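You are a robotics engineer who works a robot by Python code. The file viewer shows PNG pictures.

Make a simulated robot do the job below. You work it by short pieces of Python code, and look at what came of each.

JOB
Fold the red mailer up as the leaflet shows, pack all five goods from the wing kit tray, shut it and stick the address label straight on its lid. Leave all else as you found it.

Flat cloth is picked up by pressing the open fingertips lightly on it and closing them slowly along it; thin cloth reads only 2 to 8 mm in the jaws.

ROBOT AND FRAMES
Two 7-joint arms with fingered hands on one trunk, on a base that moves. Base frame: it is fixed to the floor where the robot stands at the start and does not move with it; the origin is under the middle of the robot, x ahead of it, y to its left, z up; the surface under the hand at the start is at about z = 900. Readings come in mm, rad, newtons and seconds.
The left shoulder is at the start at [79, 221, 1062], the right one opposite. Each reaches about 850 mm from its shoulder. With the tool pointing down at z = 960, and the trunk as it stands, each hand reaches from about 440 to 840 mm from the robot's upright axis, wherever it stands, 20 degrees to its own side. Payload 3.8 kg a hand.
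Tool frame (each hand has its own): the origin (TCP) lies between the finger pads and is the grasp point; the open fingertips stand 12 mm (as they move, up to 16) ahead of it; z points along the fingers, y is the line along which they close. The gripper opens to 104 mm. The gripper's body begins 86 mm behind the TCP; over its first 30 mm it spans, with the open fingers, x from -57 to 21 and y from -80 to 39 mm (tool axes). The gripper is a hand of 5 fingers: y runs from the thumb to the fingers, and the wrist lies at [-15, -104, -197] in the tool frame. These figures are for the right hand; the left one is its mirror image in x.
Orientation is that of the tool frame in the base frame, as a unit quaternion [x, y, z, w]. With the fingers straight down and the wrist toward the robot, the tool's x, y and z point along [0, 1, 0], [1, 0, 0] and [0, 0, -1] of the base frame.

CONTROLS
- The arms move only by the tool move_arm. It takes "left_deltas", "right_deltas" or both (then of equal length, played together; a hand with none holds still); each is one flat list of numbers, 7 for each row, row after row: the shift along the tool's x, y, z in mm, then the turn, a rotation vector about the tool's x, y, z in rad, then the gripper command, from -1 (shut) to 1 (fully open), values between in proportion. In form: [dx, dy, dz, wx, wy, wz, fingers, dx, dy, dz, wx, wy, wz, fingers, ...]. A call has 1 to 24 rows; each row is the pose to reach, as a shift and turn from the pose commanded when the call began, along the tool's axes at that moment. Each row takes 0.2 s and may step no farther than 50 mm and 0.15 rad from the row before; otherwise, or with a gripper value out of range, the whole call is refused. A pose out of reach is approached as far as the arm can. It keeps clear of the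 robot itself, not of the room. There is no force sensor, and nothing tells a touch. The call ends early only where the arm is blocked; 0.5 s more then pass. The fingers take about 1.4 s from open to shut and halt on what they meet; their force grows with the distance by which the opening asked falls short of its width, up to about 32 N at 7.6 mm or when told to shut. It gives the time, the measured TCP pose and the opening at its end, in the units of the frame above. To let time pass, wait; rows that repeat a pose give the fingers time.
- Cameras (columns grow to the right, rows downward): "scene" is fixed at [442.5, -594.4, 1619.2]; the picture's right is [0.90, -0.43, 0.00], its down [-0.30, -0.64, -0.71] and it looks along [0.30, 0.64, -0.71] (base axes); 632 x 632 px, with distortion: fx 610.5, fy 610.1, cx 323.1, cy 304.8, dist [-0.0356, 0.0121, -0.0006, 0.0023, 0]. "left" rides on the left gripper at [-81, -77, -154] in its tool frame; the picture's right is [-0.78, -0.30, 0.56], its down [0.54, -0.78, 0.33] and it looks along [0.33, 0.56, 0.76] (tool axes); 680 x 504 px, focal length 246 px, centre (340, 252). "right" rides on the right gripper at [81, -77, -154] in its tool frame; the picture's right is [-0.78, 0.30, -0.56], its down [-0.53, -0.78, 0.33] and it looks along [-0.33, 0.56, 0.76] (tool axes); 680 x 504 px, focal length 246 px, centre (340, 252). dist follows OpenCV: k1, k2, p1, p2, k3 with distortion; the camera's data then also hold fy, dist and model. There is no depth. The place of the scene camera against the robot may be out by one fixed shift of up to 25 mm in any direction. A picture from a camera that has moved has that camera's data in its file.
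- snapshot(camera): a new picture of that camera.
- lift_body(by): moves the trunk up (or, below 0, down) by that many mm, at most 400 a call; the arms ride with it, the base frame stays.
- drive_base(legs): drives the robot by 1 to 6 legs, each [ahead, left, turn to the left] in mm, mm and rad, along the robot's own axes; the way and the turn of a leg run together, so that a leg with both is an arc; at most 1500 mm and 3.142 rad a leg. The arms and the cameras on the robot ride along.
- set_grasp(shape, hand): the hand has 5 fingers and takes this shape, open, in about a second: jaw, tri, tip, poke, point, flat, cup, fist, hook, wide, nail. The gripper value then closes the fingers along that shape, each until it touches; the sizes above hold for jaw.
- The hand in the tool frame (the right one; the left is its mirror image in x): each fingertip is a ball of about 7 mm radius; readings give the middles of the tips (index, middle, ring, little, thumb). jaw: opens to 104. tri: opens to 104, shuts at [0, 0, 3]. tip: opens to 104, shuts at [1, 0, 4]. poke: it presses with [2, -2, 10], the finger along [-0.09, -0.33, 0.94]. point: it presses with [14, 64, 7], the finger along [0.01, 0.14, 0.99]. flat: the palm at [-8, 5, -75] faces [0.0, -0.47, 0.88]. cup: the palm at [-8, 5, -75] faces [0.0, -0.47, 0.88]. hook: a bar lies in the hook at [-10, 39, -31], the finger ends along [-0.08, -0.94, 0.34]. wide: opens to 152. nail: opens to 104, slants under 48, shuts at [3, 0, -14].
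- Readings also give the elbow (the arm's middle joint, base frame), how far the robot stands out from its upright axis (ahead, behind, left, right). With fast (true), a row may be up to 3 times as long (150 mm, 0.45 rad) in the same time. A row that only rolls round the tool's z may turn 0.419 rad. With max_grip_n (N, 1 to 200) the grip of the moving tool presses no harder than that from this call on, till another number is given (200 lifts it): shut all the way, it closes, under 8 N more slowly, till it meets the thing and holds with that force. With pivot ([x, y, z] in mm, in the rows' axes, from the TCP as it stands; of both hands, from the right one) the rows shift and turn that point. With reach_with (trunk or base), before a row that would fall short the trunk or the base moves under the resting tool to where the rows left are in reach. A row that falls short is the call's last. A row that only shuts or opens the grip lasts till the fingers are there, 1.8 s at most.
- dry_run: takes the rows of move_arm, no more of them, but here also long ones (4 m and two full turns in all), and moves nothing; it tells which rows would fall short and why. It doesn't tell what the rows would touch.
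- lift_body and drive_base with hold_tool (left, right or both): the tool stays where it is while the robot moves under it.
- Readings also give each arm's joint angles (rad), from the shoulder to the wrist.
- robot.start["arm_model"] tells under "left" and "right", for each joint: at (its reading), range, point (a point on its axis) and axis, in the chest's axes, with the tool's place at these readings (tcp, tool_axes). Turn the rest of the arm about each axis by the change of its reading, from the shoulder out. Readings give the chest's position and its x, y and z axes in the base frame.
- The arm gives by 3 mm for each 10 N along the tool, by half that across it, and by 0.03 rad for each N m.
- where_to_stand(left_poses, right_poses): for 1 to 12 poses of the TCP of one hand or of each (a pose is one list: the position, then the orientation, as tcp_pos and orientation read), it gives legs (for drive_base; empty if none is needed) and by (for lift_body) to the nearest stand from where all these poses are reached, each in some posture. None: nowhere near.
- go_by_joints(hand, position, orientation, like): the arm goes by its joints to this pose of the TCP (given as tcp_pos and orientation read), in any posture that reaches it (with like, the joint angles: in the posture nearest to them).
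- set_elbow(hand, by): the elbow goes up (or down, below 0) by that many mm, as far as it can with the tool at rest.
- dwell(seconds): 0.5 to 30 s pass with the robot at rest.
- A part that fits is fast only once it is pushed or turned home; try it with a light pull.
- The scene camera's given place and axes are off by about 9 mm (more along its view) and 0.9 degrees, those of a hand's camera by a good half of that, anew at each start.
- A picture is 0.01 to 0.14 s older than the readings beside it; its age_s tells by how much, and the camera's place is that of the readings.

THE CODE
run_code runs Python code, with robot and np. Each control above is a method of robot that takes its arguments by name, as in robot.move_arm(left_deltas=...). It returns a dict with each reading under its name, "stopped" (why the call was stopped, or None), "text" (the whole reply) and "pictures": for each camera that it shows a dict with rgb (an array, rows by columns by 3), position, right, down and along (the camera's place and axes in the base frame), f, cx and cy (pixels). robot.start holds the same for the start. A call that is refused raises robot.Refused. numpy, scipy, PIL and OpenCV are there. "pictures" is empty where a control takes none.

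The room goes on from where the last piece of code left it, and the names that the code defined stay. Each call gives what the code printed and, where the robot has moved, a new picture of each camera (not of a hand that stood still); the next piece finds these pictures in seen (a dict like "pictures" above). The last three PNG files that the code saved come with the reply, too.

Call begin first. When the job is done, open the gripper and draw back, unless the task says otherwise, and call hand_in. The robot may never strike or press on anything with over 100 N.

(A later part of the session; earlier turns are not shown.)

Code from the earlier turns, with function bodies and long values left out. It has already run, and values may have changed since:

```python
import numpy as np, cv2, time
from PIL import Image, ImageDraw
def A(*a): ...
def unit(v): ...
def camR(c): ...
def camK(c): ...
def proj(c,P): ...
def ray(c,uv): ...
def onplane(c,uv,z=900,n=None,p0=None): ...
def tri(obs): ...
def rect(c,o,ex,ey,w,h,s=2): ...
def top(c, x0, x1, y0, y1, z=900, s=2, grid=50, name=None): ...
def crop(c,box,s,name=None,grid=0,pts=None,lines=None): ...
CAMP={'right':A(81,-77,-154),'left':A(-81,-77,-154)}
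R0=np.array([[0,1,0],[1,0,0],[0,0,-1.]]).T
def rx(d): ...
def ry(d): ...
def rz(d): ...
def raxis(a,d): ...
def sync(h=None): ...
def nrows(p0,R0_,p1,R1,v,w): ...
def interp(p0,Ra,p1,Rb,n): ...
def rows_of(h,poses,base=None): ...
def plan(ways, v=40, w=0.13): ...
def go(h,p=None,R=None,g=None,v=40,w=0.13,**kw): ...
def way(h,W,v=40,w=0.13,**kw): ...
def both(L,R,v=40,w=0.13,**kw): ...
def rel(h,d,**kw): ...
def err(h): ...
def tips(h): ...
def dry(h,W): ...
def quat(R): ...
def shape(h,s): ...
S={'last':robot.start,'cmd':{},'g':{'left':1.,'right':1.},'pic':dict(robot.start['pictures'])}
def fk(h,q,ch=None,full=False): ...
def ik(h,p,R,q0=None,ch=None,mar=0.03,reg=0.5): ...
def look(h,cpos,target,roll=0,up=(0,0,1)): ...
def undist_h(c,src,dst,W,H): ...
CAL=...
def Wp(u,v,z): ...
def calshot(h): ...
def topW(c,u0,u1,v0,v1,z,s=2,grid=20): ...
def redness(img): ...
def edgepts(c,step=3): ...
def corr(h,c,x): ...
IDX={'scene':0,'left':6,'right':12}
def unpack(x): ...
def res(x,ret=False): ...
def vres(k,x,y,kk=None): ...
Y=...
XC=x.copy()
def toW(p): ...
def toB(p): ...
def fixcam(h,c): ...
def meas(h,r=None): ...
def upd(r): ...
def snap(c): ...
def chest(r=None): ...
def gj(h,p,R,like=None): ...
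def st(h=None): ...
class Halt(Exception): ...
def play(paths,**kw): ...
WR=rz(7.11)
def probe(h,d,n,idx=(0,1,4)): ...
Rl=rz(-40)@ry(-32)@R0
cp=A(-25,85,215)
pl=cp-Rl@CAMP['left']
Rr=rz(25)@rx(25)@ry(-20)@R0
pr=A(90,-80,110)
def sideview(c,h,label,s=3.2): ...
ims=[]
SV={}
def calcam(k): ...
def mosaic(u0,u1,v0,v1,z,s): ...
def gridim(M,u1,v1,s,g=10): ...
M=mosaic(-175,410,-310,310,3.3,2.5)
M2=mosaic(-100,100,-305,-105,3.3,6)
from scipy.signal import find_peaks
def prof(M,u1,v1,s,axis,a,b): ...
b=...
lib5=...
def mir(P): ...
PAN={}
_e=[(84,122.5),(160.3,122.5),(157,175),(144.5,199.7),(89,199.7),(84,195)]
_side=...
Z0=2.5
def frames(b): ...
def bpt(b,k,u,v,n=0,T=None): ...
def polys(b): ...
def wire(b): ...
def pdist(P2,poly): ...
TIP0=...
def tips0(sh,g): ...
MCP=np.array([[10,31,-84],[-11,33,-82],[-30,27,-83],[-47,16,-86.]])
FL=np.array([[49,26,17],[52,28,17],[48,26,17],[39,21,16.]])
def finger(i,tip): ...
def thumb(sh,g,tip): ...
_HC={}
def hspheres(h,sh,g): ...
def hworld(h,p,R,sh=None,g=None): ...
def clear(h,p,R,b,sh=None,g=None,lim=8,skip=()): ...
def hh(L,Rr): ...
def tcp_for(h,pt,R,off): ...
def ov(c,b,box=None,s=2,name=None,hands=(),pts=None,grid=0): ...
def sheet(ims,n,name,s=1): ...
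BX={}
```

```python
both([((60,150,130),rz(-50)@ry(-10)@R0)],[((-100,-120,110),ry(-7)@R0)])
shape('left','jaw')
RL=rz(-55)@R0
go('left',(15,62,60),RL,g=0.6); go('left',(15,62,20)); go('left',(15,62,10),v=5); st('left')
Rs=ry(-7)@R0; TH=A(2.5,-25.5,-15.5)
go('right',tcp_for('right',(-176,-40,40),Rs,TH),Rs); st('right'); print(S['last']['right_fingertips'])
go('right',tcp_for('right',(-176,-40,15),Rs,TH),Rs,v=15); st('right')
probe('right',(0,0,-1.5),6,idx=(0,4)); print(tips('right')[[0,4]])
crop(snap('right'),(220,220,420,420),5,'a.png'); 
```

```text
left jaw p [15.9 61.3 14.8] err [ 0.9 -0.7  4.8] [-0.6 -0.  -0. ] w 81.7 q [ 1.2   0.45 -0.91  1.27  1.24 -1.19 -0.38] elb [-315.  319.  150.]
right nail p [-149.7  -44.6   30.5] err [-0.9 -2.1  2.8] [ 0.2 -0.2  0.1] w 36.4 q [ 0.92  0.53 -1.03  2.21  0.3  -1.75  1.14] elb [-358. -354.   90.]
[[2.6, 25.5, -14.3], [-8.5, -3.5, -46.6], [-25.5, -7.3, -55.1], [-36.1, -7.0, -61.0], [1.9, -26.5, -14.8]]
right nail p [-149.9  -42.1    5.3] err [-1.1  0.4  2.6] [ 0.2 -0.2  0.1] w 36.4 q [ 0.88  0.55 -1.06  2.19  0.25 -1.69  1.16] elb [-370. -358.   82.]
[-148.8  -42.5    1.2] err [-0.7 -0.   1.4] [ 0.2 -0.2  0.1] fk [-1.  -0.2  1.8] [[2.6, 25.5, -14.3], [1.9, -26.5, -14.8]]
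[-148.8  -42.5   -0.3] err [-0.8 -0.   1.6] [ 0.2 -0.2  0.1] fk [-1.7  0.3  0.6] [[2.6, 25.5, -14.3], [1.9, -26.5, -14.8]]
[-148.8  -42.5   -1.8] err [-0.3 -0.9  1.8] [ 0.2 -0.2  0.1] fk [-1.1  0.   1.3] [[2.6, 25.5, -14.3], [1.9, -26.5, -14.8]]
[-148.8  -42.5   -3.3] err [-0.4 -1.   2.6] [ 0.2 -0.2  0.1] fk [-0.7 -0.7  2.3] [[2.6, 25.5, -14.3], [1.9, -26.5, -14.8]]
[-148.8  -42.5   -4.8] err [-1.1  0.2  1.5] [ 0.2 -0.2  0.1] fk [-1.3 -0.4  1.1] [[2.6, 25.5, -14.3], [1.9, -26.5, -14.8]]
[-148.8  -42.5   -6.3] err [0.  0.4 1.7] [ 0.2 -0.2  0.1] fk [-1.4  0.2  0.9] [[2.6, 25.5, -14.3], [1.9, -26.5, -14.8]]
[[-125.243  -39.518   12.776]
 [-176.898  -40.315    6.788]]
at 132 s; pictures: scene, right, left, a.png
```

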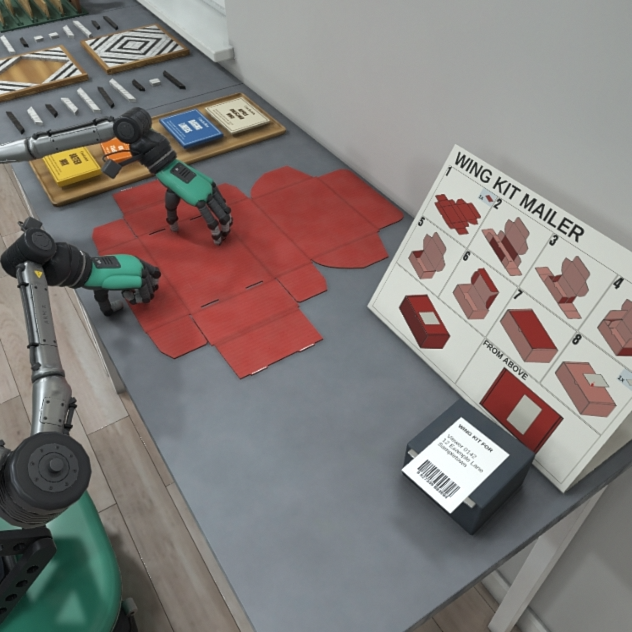

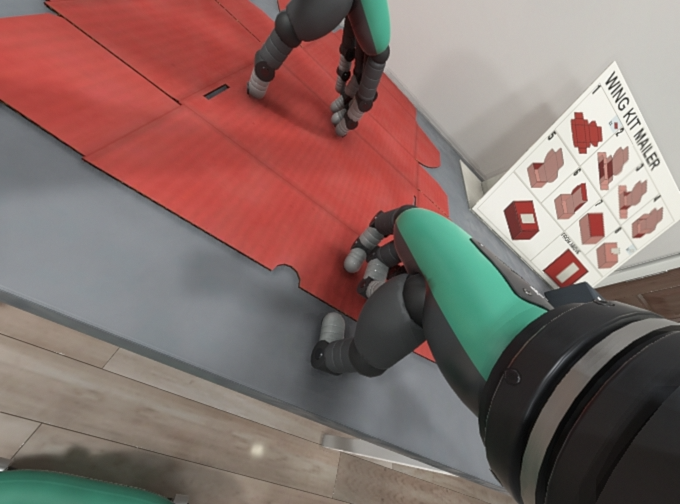

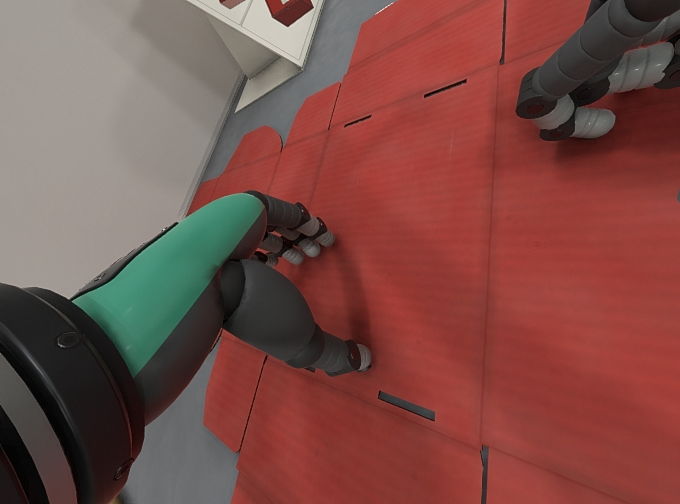

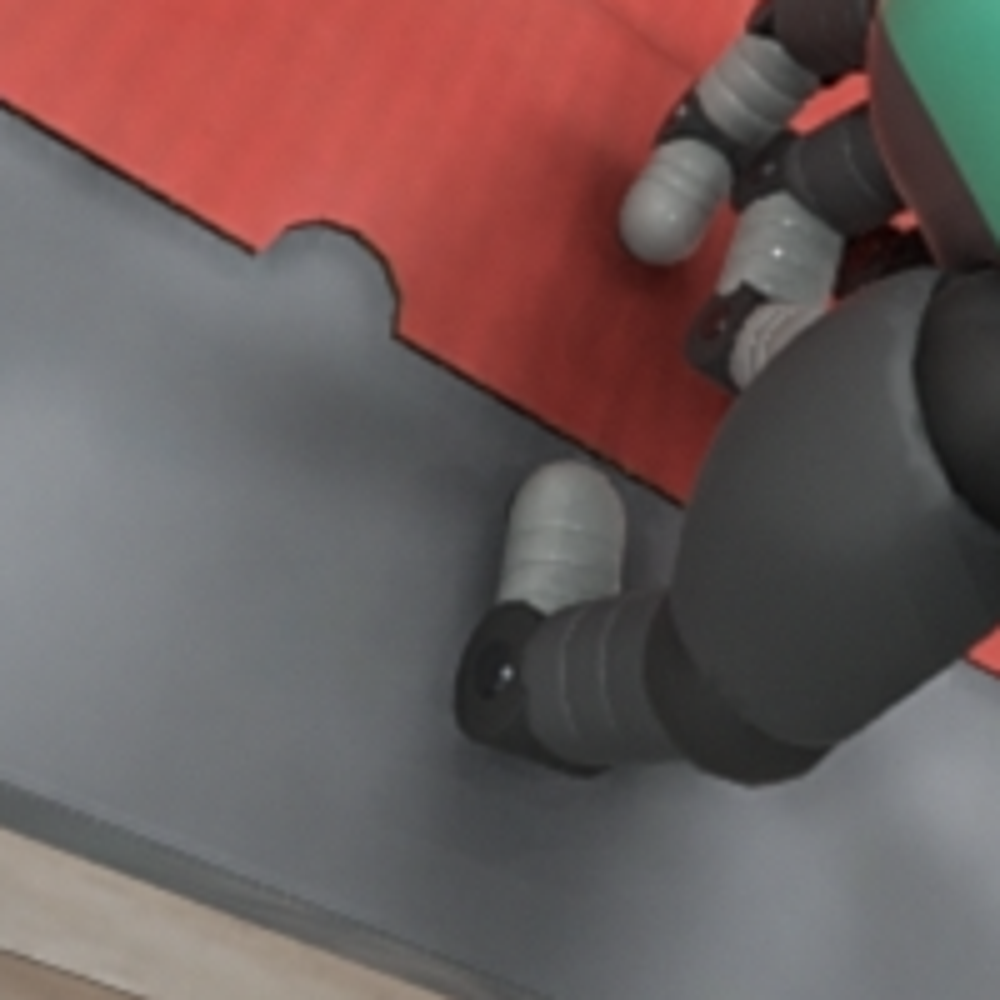

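```python
probe('right',(0,0,-1.2),4,idx=(0,4)); print(tips('right')[[0,4]])
```

```text
[-148.8  -42.5   -7.5] err [-0.1  0.3  2.7] [ 0.2 -0.2  0.1] fk [-1.2  0.2  2.6] [[2.6, 25.5, -14.3], [1.9, -26.5, -14.8]]
[-148.8  -42.5   -8.7] err [0.1 0.2 3.8] [ 0.2 -0.2  0.1] fk [-1.2  0.5  4. ] [[2.6, 25.5, -14.3], [1.9, -26.5, -14.8]]
[-148.8  -42.5   -9.9] err [-0.4 -0.7  4.4] [ 0.1 -0.1  0.1] fk [-1.1  0.7  4.6] [[2.6, 25.5, -14.3], [2.1, -26.1, -16.2]]
[-148.8  -42.5  -11.1] err [-0.9 -0.5  5.4] [ 0.1 -0.1  0.1] fk [-1.4  0.7  6. ] [[2.6, 25.5, -14.3], [2.1, -26.1, -16.2]]
[[-126.135  -40.39    11.637]
 [-177.575  -40.994    7.167]]
at 133 s; pictures: scene
```

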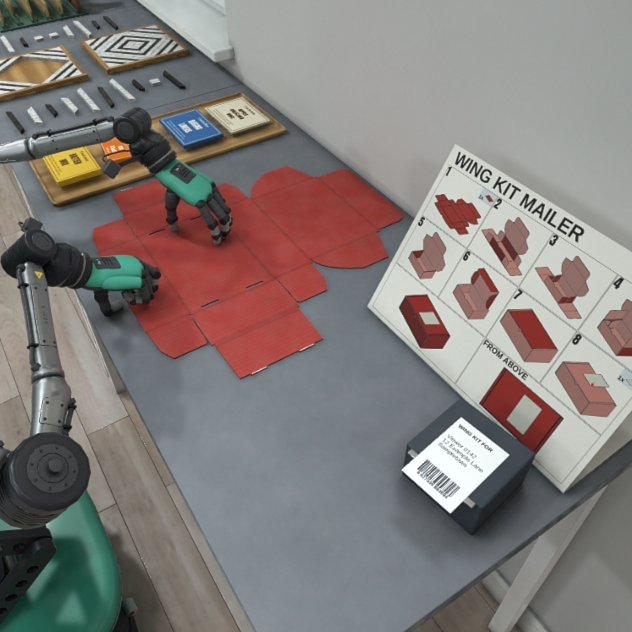

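```python
p=S['cmd']['right'][0].copy(); p[2]=-7.8; go('right',p)
ims=[]
for d in [7,3,3]:
    rel('right',(d,0,0),v=2); print(err('right'),tips('right')[4],S['last']['right_fingertips'][4]); ims.append(ov(snap('right'),BX,(250,230,400,380),4))
sheet(ims,3,'a.png')
```

```text
(array([-0.9, -0.1,  3. ]), array([0. , 0.2, 0.3])) [-170.027  -40.913    6.631] [1.8, -25.8, -14.6]
(array([-0.5, -0.5,  3.1]), array([0.2, 0.2, 0.3])) [-168.09   -41.979    6.96 ] [1.2, -27.2, -15.0]
(array([-2.5,  0.3,  5.2]), array([0.2, 0.2, 0.3])) [-166.635  -41.497    9.515] [0.9, -26.7, -15.4]
at 137 s; pictures: scene, right, a.png
```

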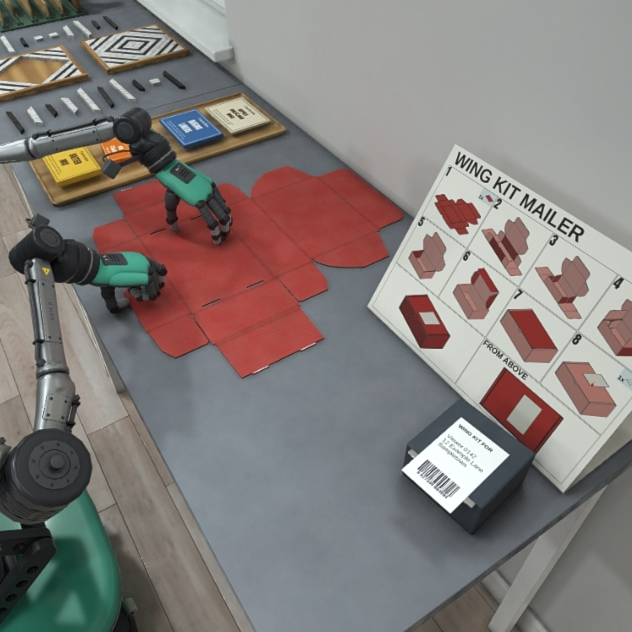

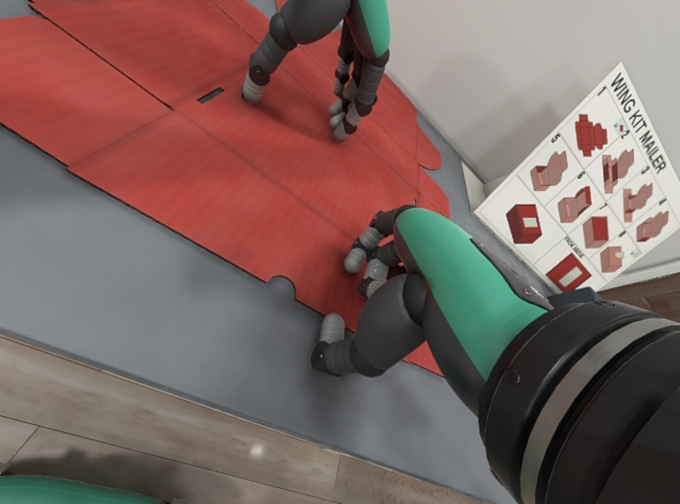

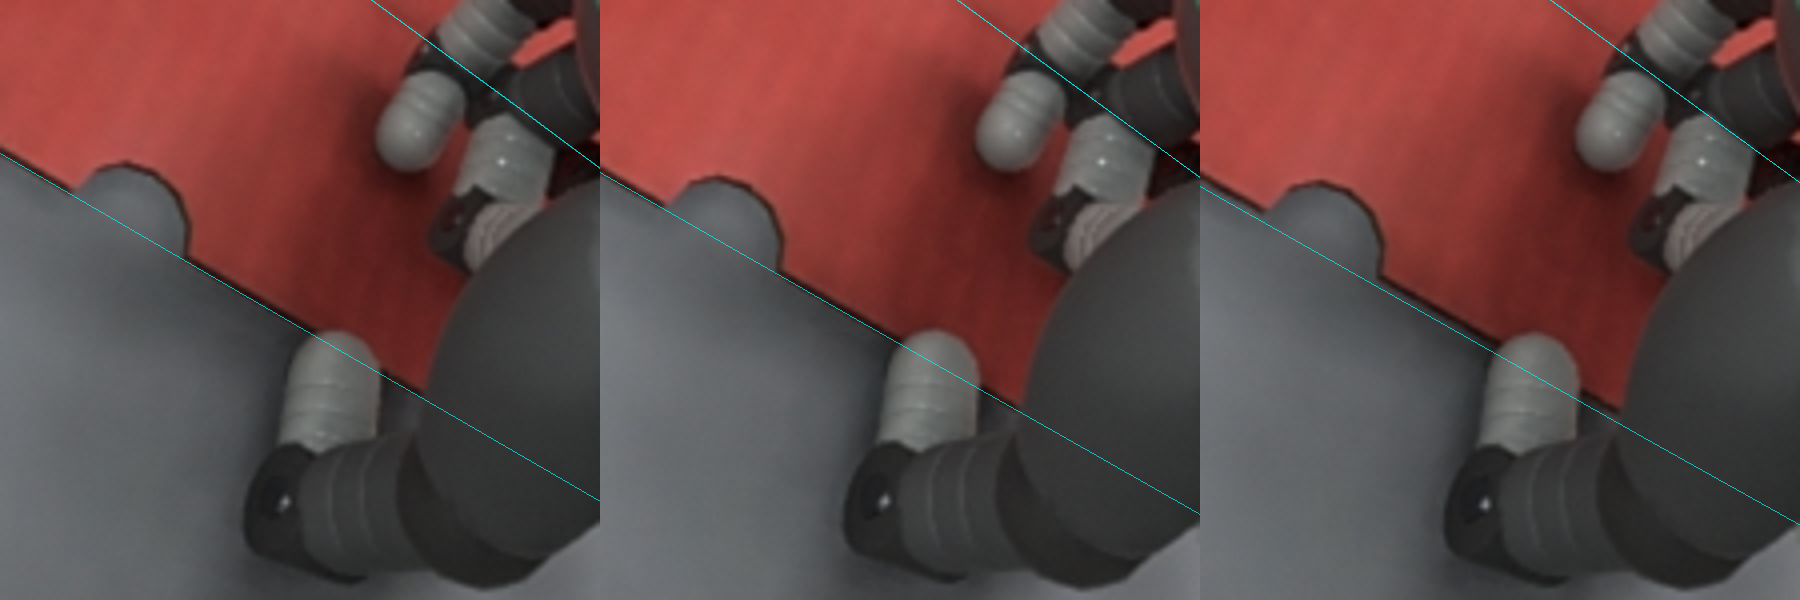

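```python
p0=S['cmd']['right'][0].copy(); ims=[]
def arcd(a,r=81): return A(r*(1-np.cos(np.radians(a))),0,r*np.sin(np.radians(a)))
for a in [4,9,15]:
    go('right',p0+arcd(a)+A(0.5,0,0),v=2); print(err('right'),tips('right')[4]); ims.append(ov(snap('right'),BX,(200,180,400,380),3))
sheet(ims,3,'a.png')
```

```text
(array([-0.2, -1. ,  0.3]), array([0. , 0. , 0.3])) [-164.273  -41.234    8.256]
(array([0.9, 1.1, 0.9]), array([ 0.1, -0.1,  0.3])) [-161.255  -40.262   17.065]
(array([ 0.3, -0.3,  1.7]), array([ 0.1, -0.1,  0.3])) [-160.014  -41.626   26.165]
at 141 s; pictures: scene, right, a.png
```

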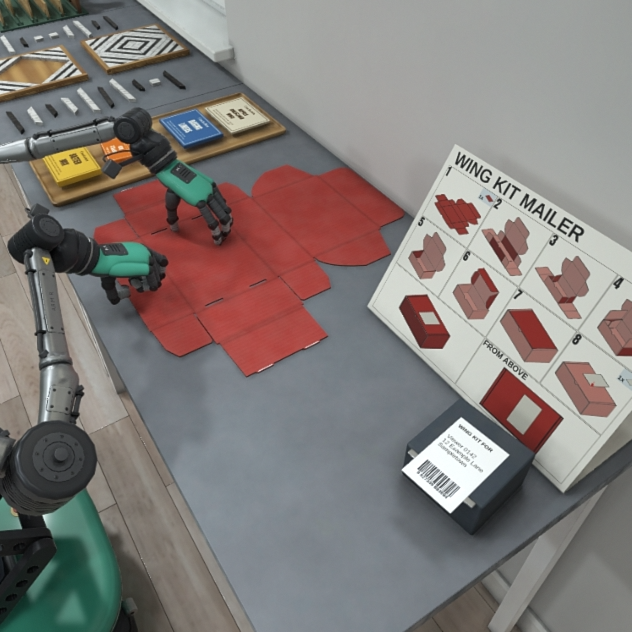

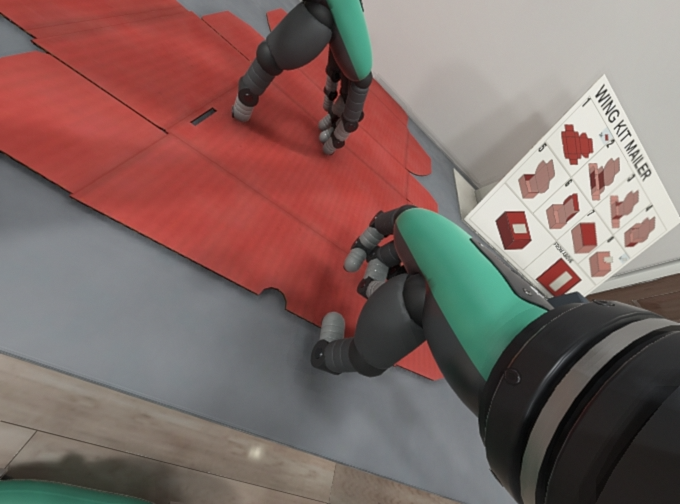

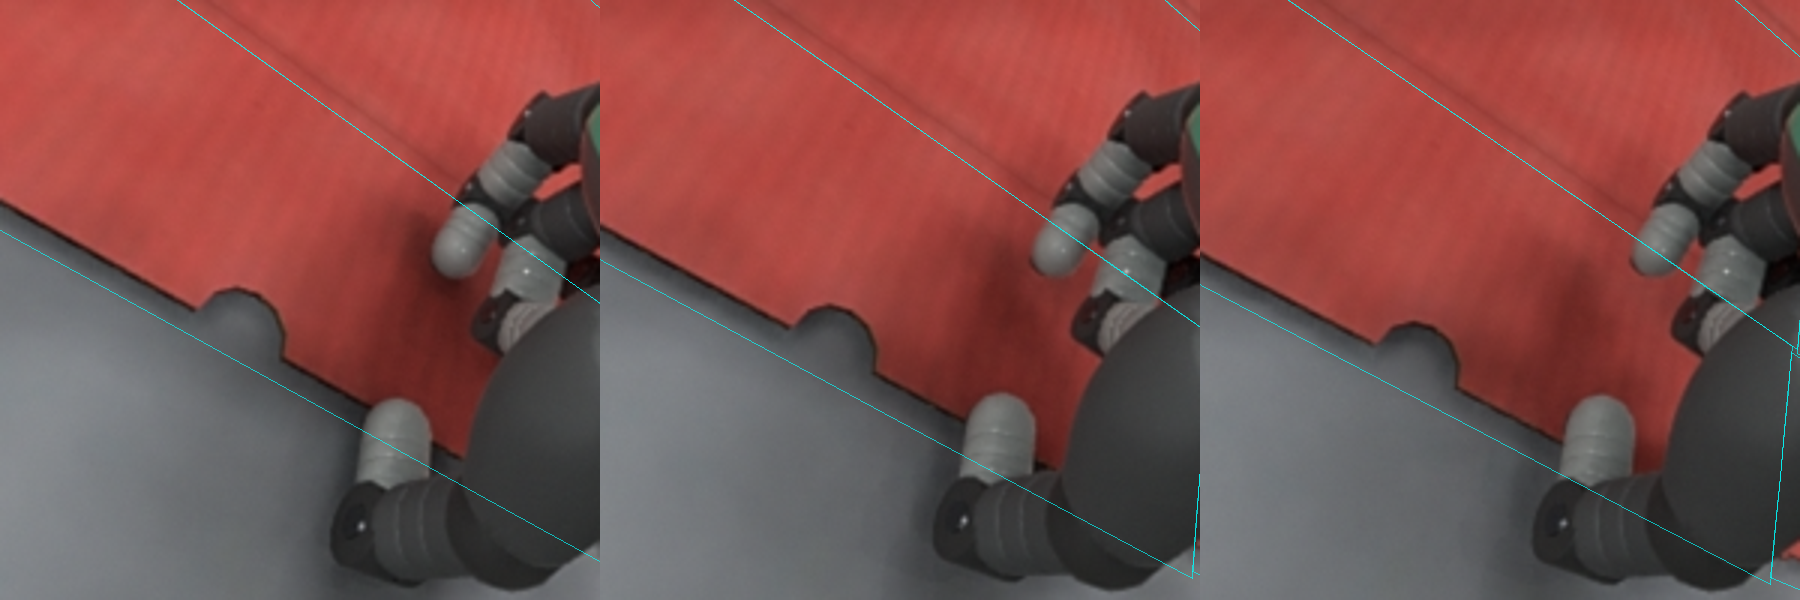

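```python
lib6 = r'''
from scipy.ndimage import map_coordinates as mcoord
def esamples(step=6):
    out=[]
    for k,(par,p,d,poly) in PAN.items():
        if k in('base','PL','PR'): continue
        P=np.array(poly,float)
        for i in range(len(P)):
            a,b=P[i],P[(i+1)%len(P)]; L=np.linalg.norm(b-a); n=max(1,int(L/step))
            hinge=abs((a-p)@d)<0.5 and abs((b-p)@d)<0.5
            if k=='B' and a[0]>160 and b[0]>160: continue
            if k=='lid' and not hinge: continue
            if k in('F','B') and abs(a[1]-b[1])<1: continue
            for t in (np.arange(n)+.5)/n:
                q=a+(b-a)*t
                if k=='F' and not hinge and abs(q[1])<12: continue
                out.append((k,q,(b-a)/L,hinge))
    return out
ES=esamples(); EK=np.array([e[0] for e in ES]); EQ=np.array([np.r_[e[1],0] for e in ES]); ET=np.array([np.r_[e[2],0] for e in ES]); EH=np.array([e[3] for e in ES])
EI={k:np.where(EK==k)[0] for k in set(EK)}
def epts(b,tan=False):
    T=frames(b); P=np.zeros_like(EQ); D=np.zeros_like(EQ)
    for k,i in EI.items(): P[i]=EQ[i]@T[k][0].T+T[k][1]; D[i]=ET[i]@T[k][0].T
    return (P,D) if tan else P
def visible(c,b,P,occ):
    T=frames(b); o=c['position']; vis=np.ones(len(P),bool); d=P-o; L=np.linalg.norm(d,axis=1)
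    for k in PAN:
        R,t=T[k]; oo=(o-t)@R; dd=d@R; s=-oo[2]/np.where(abs(dd[:,2])<1e-9,1e-9,dd[:,2]); X=oo[:2]+dd[:,:2]*s[:,None]
        vis&=~((s>0)&((1-s)*L>4)&(pdist(X,PAN[k][3])<0.5))
    if occ is not None:
        C,r=occ; u=d/L[:,None]; s=(C-o)@u.T; dist2=((C-o)**2).sum(1)[:,None]-s*s
        vis&=~((dist2<(r[:,None]+3)**2)&(s>r[:,None]+5)&(s<L)).any(0)
    return vis
def occl():
    Cs=[];rs=[]
    for h in ['left','right']:
        C,r,_=hworld(h,*meas(h)); Cs.append(C); rs.append(r)
        p,R=meas(h); w=p+R@A(15 if h=='left' else -15,-104,-197); e=toW(S['last'][h+'_elbow'])
        Cs.append(np.linspace(w,e,14)); rs.append(np.linspace(24,45,14))
    return np.vstack(Cs),np.concatenate(rs)
def shots(names=('scene','left','right')):
    out=[]
    for n in names:
        c=snap(n); c['occ']=occl(); out.append(c)
    return out
def feat(c):
    if 'ft' not in c:
        f=cv2.GaussianBlur(c['rgb'].astype(np.float32),(0,0),0.7); c['ft']=(f[...,0],f[...,0]-0.5*(f[...,1]+f[...,2]))
    return c['ft']
def fit(cams,b,keys,rng=(14,9,6,4,3,2),verbose=True,sig=None):
    b=dict(b); b0=dict(b)
    for k in keys: b.setdefault(k,0.); b0.setdefault(k,0.)
    for W in rng:
        Js=[];rs=[]
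        P,D=epts(b,True); dP=[]
        for k in keys: bb=dict(b); bb[k]+=0.05; dP.append(epts(bb))
        for c in cams:
            Rr,Rd=feat(c); q=proj(c,P); t=proj(c,P+D)-q; ok=np.isfinite(q).all(1)&np.isfinite(t).all(1)
            q=np.nan_to_num(q); t=np.nan_to_num(t); n=np.c_[-t[:,1],t[:,0]]/(np.linalg.norm(t,axis=1,keepdims=True)+1e-9)
            ok&=(q[:,0]>4)&(q[:,1]>4)&(q[:,0]<Rr.shape[1]-5)&(q[:,1]<Rr.shape[0]-5)&visible(c,b,P,c.get('occ'))
            if not ok.any(): continue
            i=np.where(ok)[0]; w=W*(0.6 if c['name']=='scene' else 1); ss=np.arange(-w-1,w+1.01,0.25); X=q[i,None]+ss[None,:,None]*n[i,None]
            v1=mcoord(Rr,[X[...,1],X[...,0]],order=1,mode='nearest'); v2=mcoord(Rd,[X[...,1],X[...,0]],order=1,mode='nearest')
            g=np.abs(v2[:,8:]-v2[:,:-8]); g=g*(np.maximum(v2[:,8:],v2[:,:-8])>35)
            rid=np.maximum(0,np.minimum(v1[:,8:],v1[:,:-8])-v1[:,4:-4])*3*(np.minimum(v2[:,8:],v2[:,:-8])>35)
            sc=np.maximum(g,rid); s=ss[4:-4]; sc2=np.minimum(sc,30+0.1*sc)*np.exp(-0.5*(s/(w*1.0))**2)
            j=sc2.argmax(1); 
            for _ in range(6):
                a=np.arange(len(j)); jl=np.maximum(j-1,0); jr=np.minimum(j+1,len(s)-1); j=np.where(sc[a,jl]>sc[a,j],jl,np.where(sc[a,jr]>sc[a,j],jr,j))
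            m=sc[np.arange(len(j)),j]; r=s[j]; wt=np.clip((m-5)/25,0,1)/np.sqrt(1+(r/(0.35*w))**2)*(1 if c['name']=='scene' else 0.6)
            J=np.stack([((np.nan_to_num(proj(c,dp[i]))-q[i])*n[i]).sum(1)/0.05 for dp in dP],1)
            Js.append(J*wt[:,None]); rs.append(r*wt)
        J=np.vstack(Js); r=np.concatenate(rs); lam=0.15
        dx=np.linalg.solve(J.T@J+lam*np.eye(len(keys)),J.T@r)
        for k,d in zip(keys,dx): b[k]=float(b[k]+d)
    sd=np.sqrt(np.diag(np.linalg.inv(J.T@J+1e-3*np.eye(len(keys)))))
    if verbose: print('fit',' '.join(f"{k}={b[k]:.1f}"+(f'(?{s:.0f})' if s>1 else '') for k,s in zip(keys,sd)),'rms %.2f'%np.sqrt((r**2).mean()))
    return b
POSE=['u','v','yaw']
def vwire(c,b,box=None,s=2,name=None,pts=None,grid=0):
    box=box or (0,0,c['rgb'].shape[1],c['rgb'].shape[0]); im=crop(c,box,s,pts=pts,grid=grid); d=ImageDraw.Draw(im,'RGBA')
    P=epts(b); q=proj(c,P)
    for (x,y),v in zip(q,visible(c,b,P,c.get('occ'))):
        if v and np.isfinite(x): x=(x+.5-box[0])*s; y=(y+.5-box[1])*s; d.ellipse([x-1.2,y-1.2,x+1.2,y+1.2],fill=(0,255,255,230))
    if name: im.save(name)
    return im
SB=(60,60,420,400)
def show(cams,b,sb=None):
    for c,n in zip(cams,'abc'): vwire(c,b,(sb or SB) if c['name']=='scene' else None,3 if c['name']=='scene' else 1.7,n+'.png')
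'''
open('lib6.py','w').write(lib6); exec(lib6)
cs=shots(); BX=fit(cs,BX,POSE+['F','eFL','eFR']); show(cs[:1],BX)
```

```text
fit u=6.4 v=0.3 yaw=0.8 F=0.7 eFL=1.5 eFR=-0.5 rms 0.19
at 141 s; pictures: a.png
```

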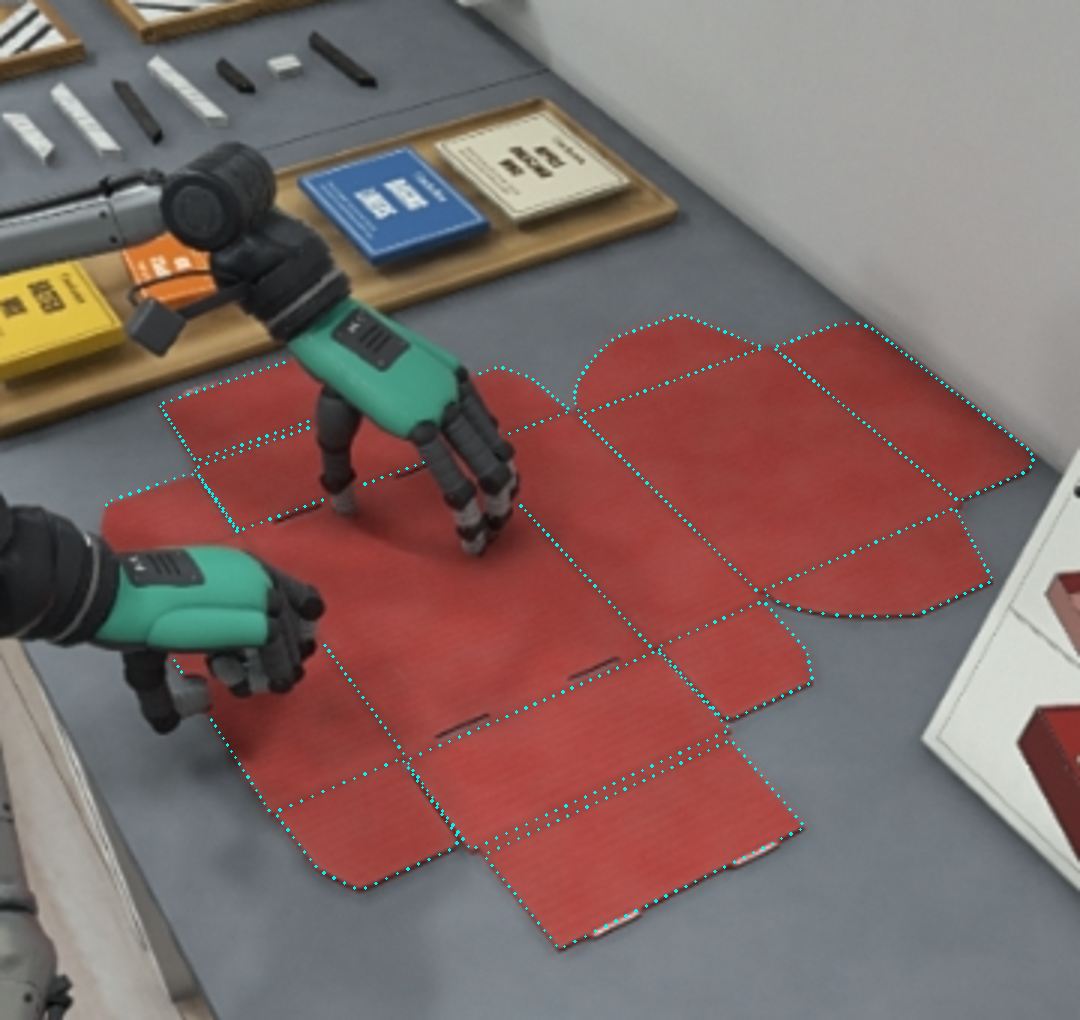

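```python
both([((15,62,100),)],[((-120,-110,110),)])
shape('right','jaw')
c=snap('right'); top(c,-300,0,-200,300,z=0,s=2.5,grid=20,name='a.png')
r=upd(robot.drive_base(legs=[[-120,0,0]])); sync(); st(); print(chest()[0], r['robot x, y, heading'])
```

```text
left jaw p [-103.2   62.3  103.3] err [0. 0. 0.] [0. 0. 0.] w 82.6 q [ 1.35  0.44 -0.89  1.28  1.3  -1.34 -0.32] elb [-415.  319.  195.]
right jaw p [-239.7 -110.   109.9] err [0. 0. 0.] [0. 0. 0.] w 97.0 q [ 1.02  0.65 -0.78  2.22  0.55 -1.78  0.99] elb [-472. -387.  130.]
[-719.189   -7.742  270.1  ] [-98.4, 180.8, 0.13]
at 144 s; pictures: scene, right, left, a.png
```

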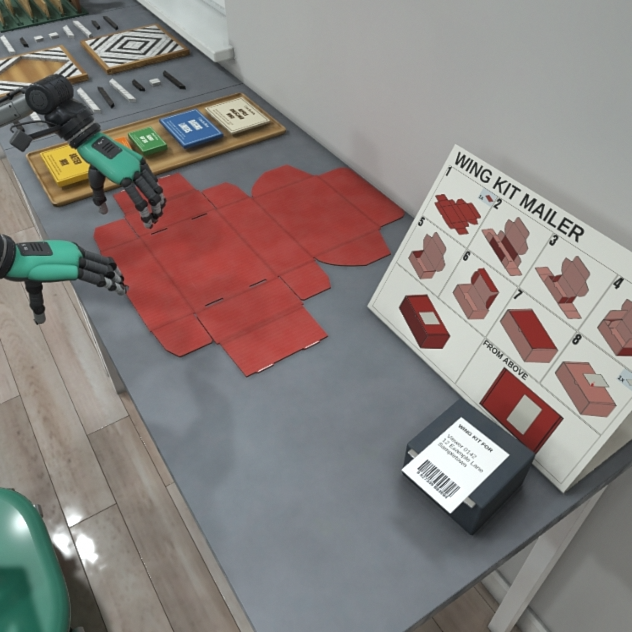

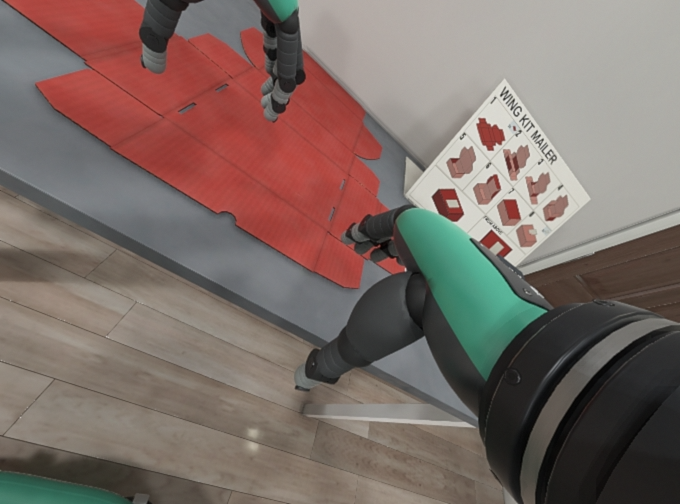

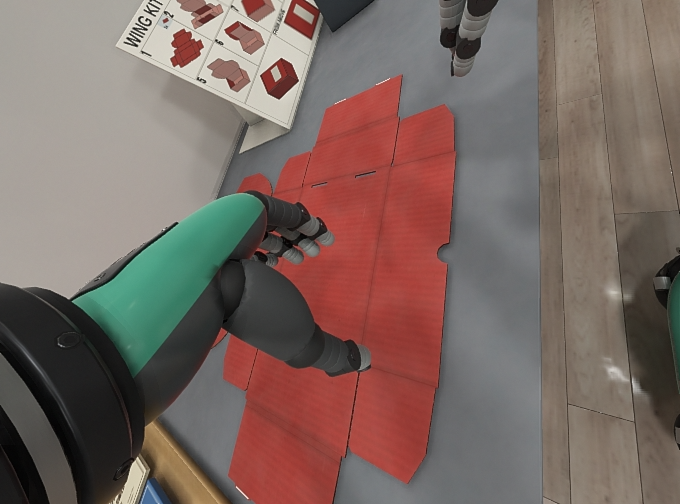

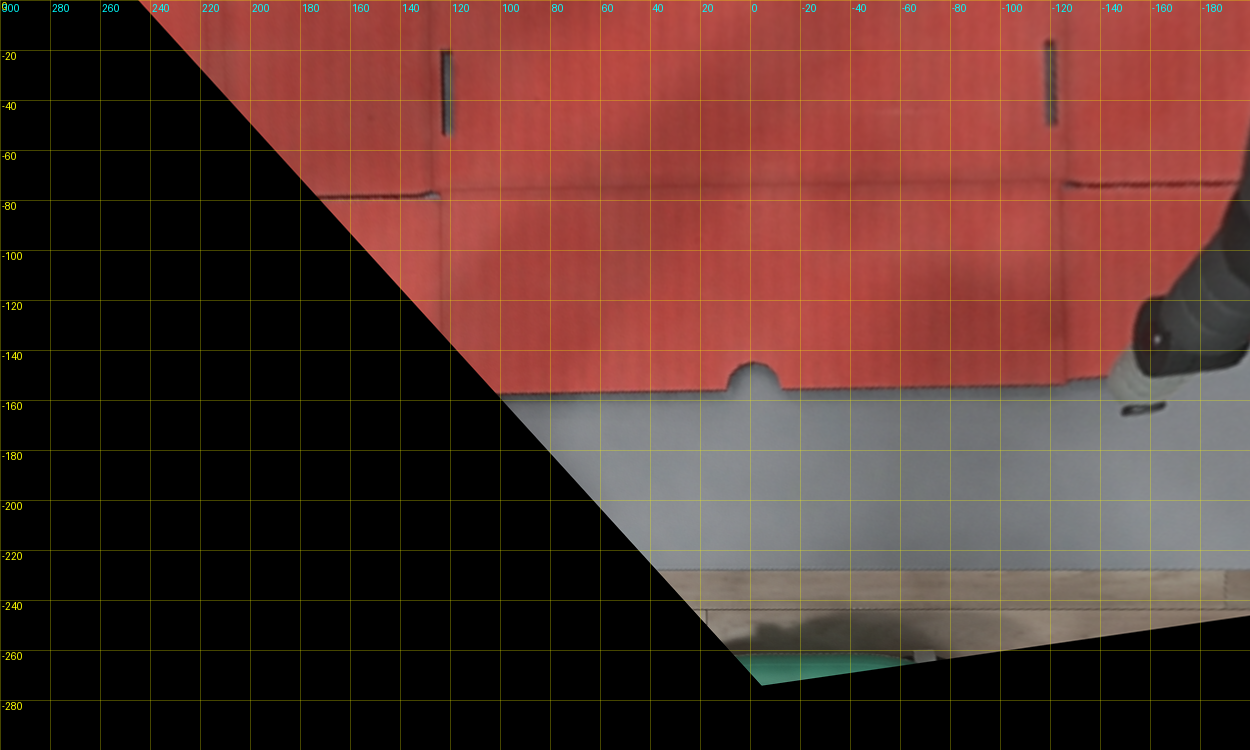

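```python
go('right',(-250,-230,130),ry(-30)@R0)
go('left',(38,45,40),rz(-65)@R0,g=0.6); go('left',(38,45,18)); go('left',(38,45,10),v=4); st('left')
rel('left',(-60,0,0),v=10); st('left')
cs=shots(); b=dict(BX); b['u']-=60; BX=fit(cs,b,POSE+['F'])
```

```text
NOTE: ['right hand out of reach, approached as far as the arm can: row 4 (row 4: joint 4 at its end (1 is at the shoulder); short by 17.0 mm and 0.052 rad)']
STOPPED: None {'right hand out of reach, approached as far as the arm can': 'row 4 (row 4: joint 4 at its end (1 is at the shoulder); short by 17.0 mm and 0.052 rad)', "right joints allow a turn about the tool's z of": [0.0, -4.189]}
left jaw p [-102.2   62.9  102.9] err [ 1.   0.7 -0.4] [0.2 0.2 0.1] w 82.6 q [ 1.35  0.44 -0.89  1.28  1.3  -1.34 -0.32] elb [-413.  318.  190.]
right jaw p [-242.7 -213.   128.8] err [ 7.3 17.  -1.2] [-0.   3.1 -0. ] w 97.0 q [ 0.63  1.2  -0.5   2.51  0.42 -1.3   1.1 ] elb [-597. -497.  175.]
Traceback (most recent call last):
  File "code27", line 2, in <module>
    go('right',(-250,-230,130),ry(-30)@R0)
    ~~^^^^^^^^^^^^^^^^^^^^^^^^^^^^^^^^^^^^
Halt
at 148 s; pictures: scene, right
```

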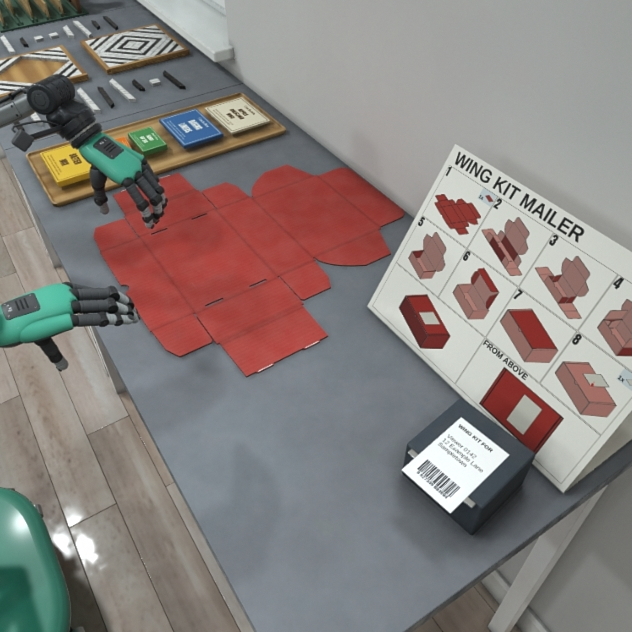

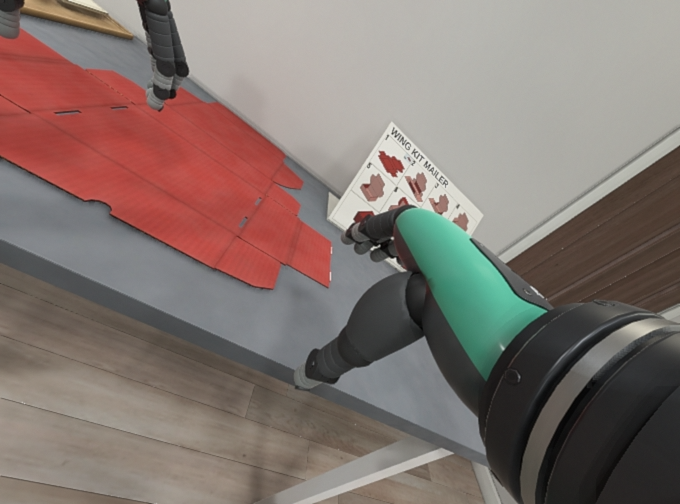

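```python
go('right',(-170,-230,130),ry(-20)@R0)
go('left',(38,45,40),rz(-65)@R0,g=0.6); go('left',(38,45,18)); go('left',(38,45,10),v=4); st('left')
rel('left',(-60,0,0),v=10); st('left')
cs=shots(); b=dict(BX); b['u']-=60; BX=fit(cs,b,POSE+['F'])
```

```text
NOTE: ['left hand out of reach, approached as far as the arm can: row 3 (row 3: the arm is stretched; short by 27.0 mm and 0.035 rad)']
STOPPED: None {'left hand out of reach, approached as far as the arm can': 'row 3 (row 3: the arm is stretched; short by 27.0 mm and 0.035 rad)', "left joints allow a turn about the tool's z of": [0.0, 0.0]}
left jaw p [-18.8  54.2  65.5] err [-56.8   9.2  25.5] [-0.2 -0.   4.1] w 82.6 q [ 1.6  -0.   -0.86  0.24  1.37 -1.24 -0.95] elb [-385.  190.  257.]
right jaw p [-173.3 -228.9  127.4] err [-3.3  1.1 -2.6] [ 0.2 -0.1 -0.1] w 97.0 q [ 0.84  1.01 -0.58  2.19  0.58 -1.31  0.86] elb [-548. -468.  156.]
Traceback (most recent call last):
  File "code28", line 3, in <module>
    go('left',(38,45,40),rz(-65)@R0,g=0.6); go('left',(38,45,18)); go('left',(38,45,10),v=4); st('left')
    ~~^^^^^^^^^^^^^^^^^^^^^^^^^^^^^^^^^^^^
Halt
at 153 s; pictures: scene, right, left
```

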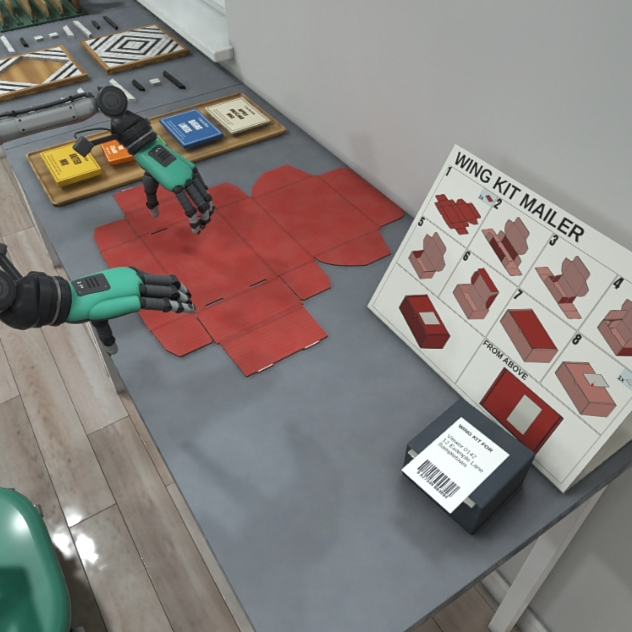

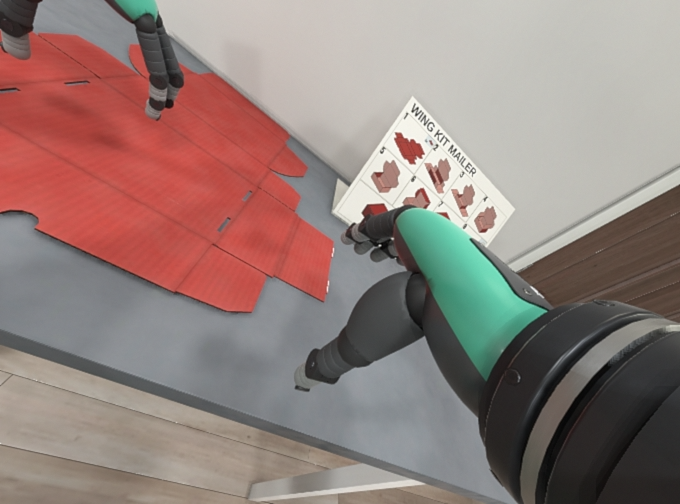

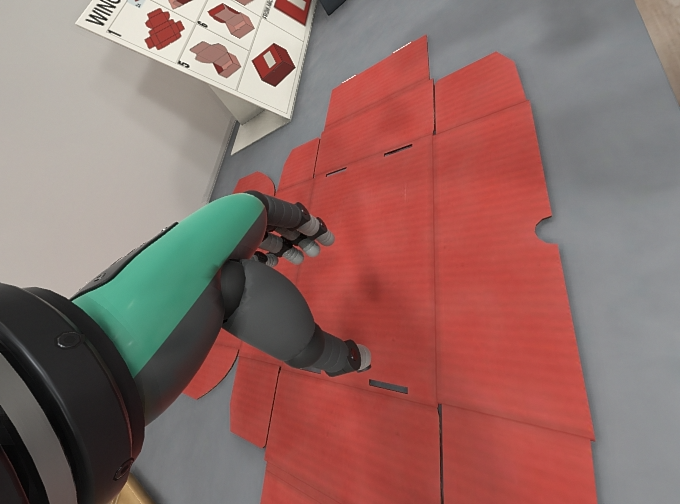

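```python
lib7 = r'''
_play0=play
def precheck(paths):
    n=len(next(iter(paths.values()))); idx=sorted(set(np.linspace(0,n-1,min(n,24)).round().astype(int)))
    r=robot.dry_run(**{h+'_deltas':rows_of(h,[P[i] for i in idx]) for h,P in paths.items()})
    return [f'{k}: {v}' for k,v in r.items() if 'short' in k or 'short' in str(v) and k!='text']
def play(paths,chk=True,**kw):
    if chk:
        bad=precheck(paths)
        if bad: print('DRY RUN:',bad); raise Halt()
    return _play0(paths,**kw)
def wristd(h,p,R,ch=None):
    cp,cR=ch or chest(); sh=cp+cR@A(39.6,221.1 if h=='left' else -221.1,0); w=np.array(p,float)+R@A(15 if h=='left' else -15,-104,-197)
    return round(float(np.linalg.norm(w-sh)))
'''
open('lib7.py','w').write(lib7); exec(lib7)
go('left',(-45,40,40),rz(-60)@R0,g=0.6); go('left',(-45,40,18)); go('left',(-45,40,10),v=4); st('left')
rel('left',(-60,0,0),v=10); st('left')
cs=shots(); b=dict(BX); b['u']-=60; BX=fit(cs,b,POSE+['F'])
```

```text
left jaw p [-47.5  37.4  13.6] err [-2.5 -2.6  3.6] [-0.6 -0.6  0.1] w 82.1 q [ 1.35  0.18 -0.89  0.76  1.3  -1.18 -0.7 ] elb [-400.  245.  187.]
left jaw p [-107.    35.7   13.9] err [-2.  -4.3  3.9] [-0.4 -0.7  0.1] w 82.0 q [ 1.22  0.4  -0.94  1.25  1.27 -1.19 -0.43] elb [-422.  308.  154.]
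fit u=-49.8(?1) v=3.1 yaw=-0.9 F=-4.1(?20) rms 0.11
at 159 s; pictures: scene, left
```

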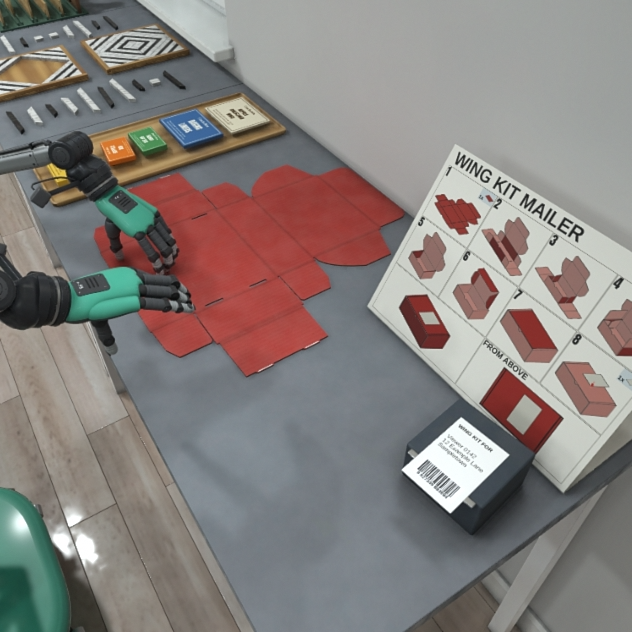

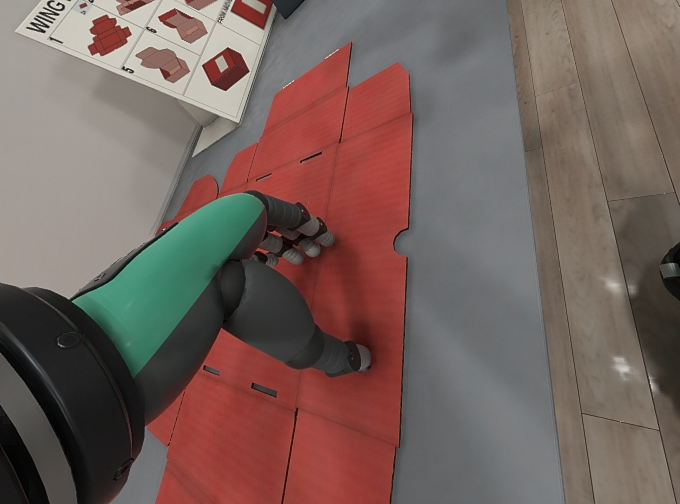

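```python
rel('left',(0,0,50))
both([((-120,150,110),ry(-5)@R0)],[((-130,-150,110),ry(-5)@R0)])
shape('left','flat'); shape('right','flat')
cs=shots(); BX=fit(cs,dict(BX,u=6.4,v=0.3,yaw=0.8,F=0.5),POSE+['F'])
print(S['last']['left_fingertips'],S['last']['right_fingertips'])
MIDF=A(-10.8,101.2,-16.3)
RL=rz(-15)@ry(-5)@R0; RR=rz(15)@ry(-5)@R0
def pl_(h,pt,R,off): return (tcp_for(h,pt,R,off),R)
print(hh(pl_('left',(30,80,10),RL,MIDF),pl_('right',(30,-80,10),RR,MIDF)))
both([pl_('left',(30,85,40),RL,MIDF),pl_('left',(30,85,16),RL,MIDF)],[pl_('right',(30,-85,40),RR,MIDF),pl_('right',(30,-85,16),RR,MIDF)],v=25)
for i in range(5):
    both([(S['cmd']['left'][0]-A(0,0,2),)],[(S['cmd']['right'][0]-A(0,0,2),)])
    print(14-2*i,err('left')[0],err('right')[0],tips('left')[:3,2],tips('right')[:3,2])
```

```text
fit u=6.1 v=0.1 yaw=0.9 F=-0.3 rms 0.16
[[-11.1, 96.0, -24.4], [10.2, 102.3, -15.1], [32.5, 98.4, -24.1], [54.9, 75.7, -36.3], [-40.0, 56.4, -47.0]] [[11.3, 91.9, -19.5], [-10.1, 101.1, -13.2], [-31.3, 94.7, -21.2], [-52.9, 72.3, -31.8], [47.3, 52.3, -44.3]]
(35.6, 'cam', 'cam')
14 [-3.1 -2.6 -1.7] [-3.9 -0.9 -3. ] [19.352 10.766 19.374] [17.42  14.134 17.755]
12 [-1.4 -4.1 -1.7] [-3.7 -0.8 -2.4] [17.613  9.052 17.651] [16.02  12.734 16.355]
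10 [-2.3 -1.9  0.1] [-2.9  0.1 -1.7] [17.785  9.988 17.91 ] [14.635 11.3   14.893]
8 [-2.2 -2.2 -0.6] [-3.9  0.1 -3.3] [15.088  8.639 15.207] [11.288  7.994 11.575]
6 [-3.3 -1.9 -1.1] [-3.9  0.  -1.6] [12.326  9.87  12.431] [11.245  8.507 11.564]
at 172 s; pictures: scene, right, left
```

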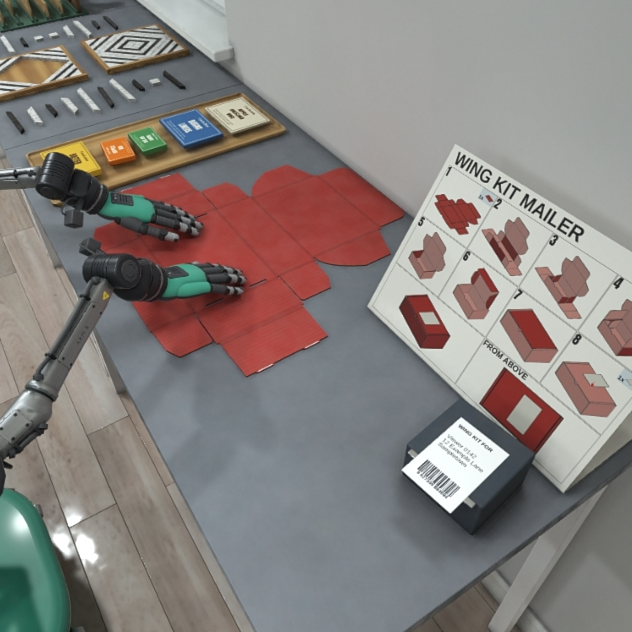

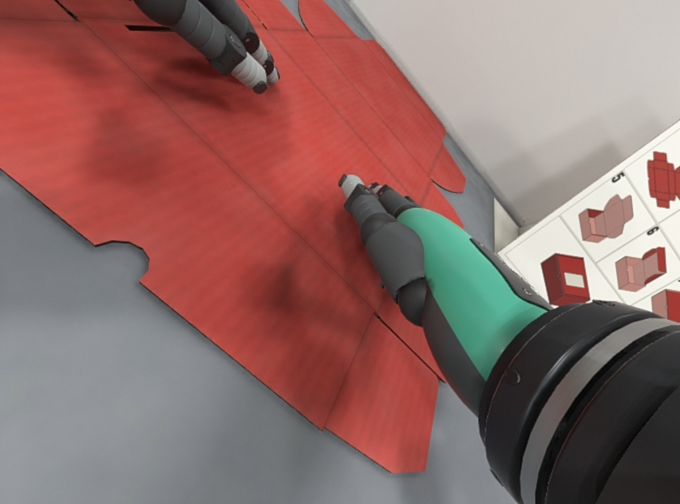

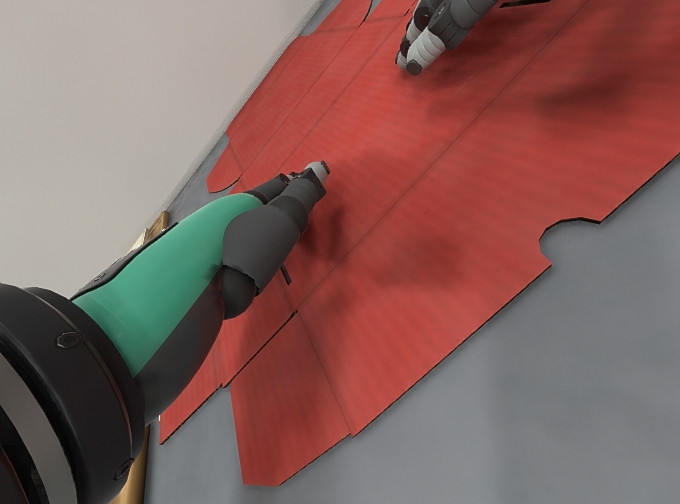

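```python
def rel2(d,dr=None,**kw): return both([(S['cmd']['left'][0]+np.array(d,float),)],[(S['cmd']['right'][0]+np.array(d if dr is None else dr,float),)],**kw)
rel2((0,0,-3)); rel2((-40,0,0),v=8); st(); print(tips('left')[:3,2],tips('right')[:3,2])
cs=shots(); b=fit(cs,dict(BX,u=BX['u']-40),POSE+['F']); show(cs[:1],b)
```

```text
left flat p [-111.9   98.4  -21.9] err [-3.1 -1.9  0.2] [ 0.2 -0.5  0.1] w 0.0 q [ 1.05  0.63 -1.02  1.64  0.65 -1.1   0.63] elb [-467.  365.  127.]
right flat p [-112.8 -100.   -21.7] err [-4.   0.3  0.4] [ 0.2 -0.4 -0.2] w 0.0 q [ 0.96  0.55 -0.89  1.64  0.58 -1.17  0.57] elb [-473. -363.  104.]
[11.405  8.318 11.552] [10.75   8.115 11.116]
fit u=-2.2 v=-0.1 yaw=1.0 F=-0.8 rms 0.15
at 175 s; pictures: scene, right, left, a.png
```

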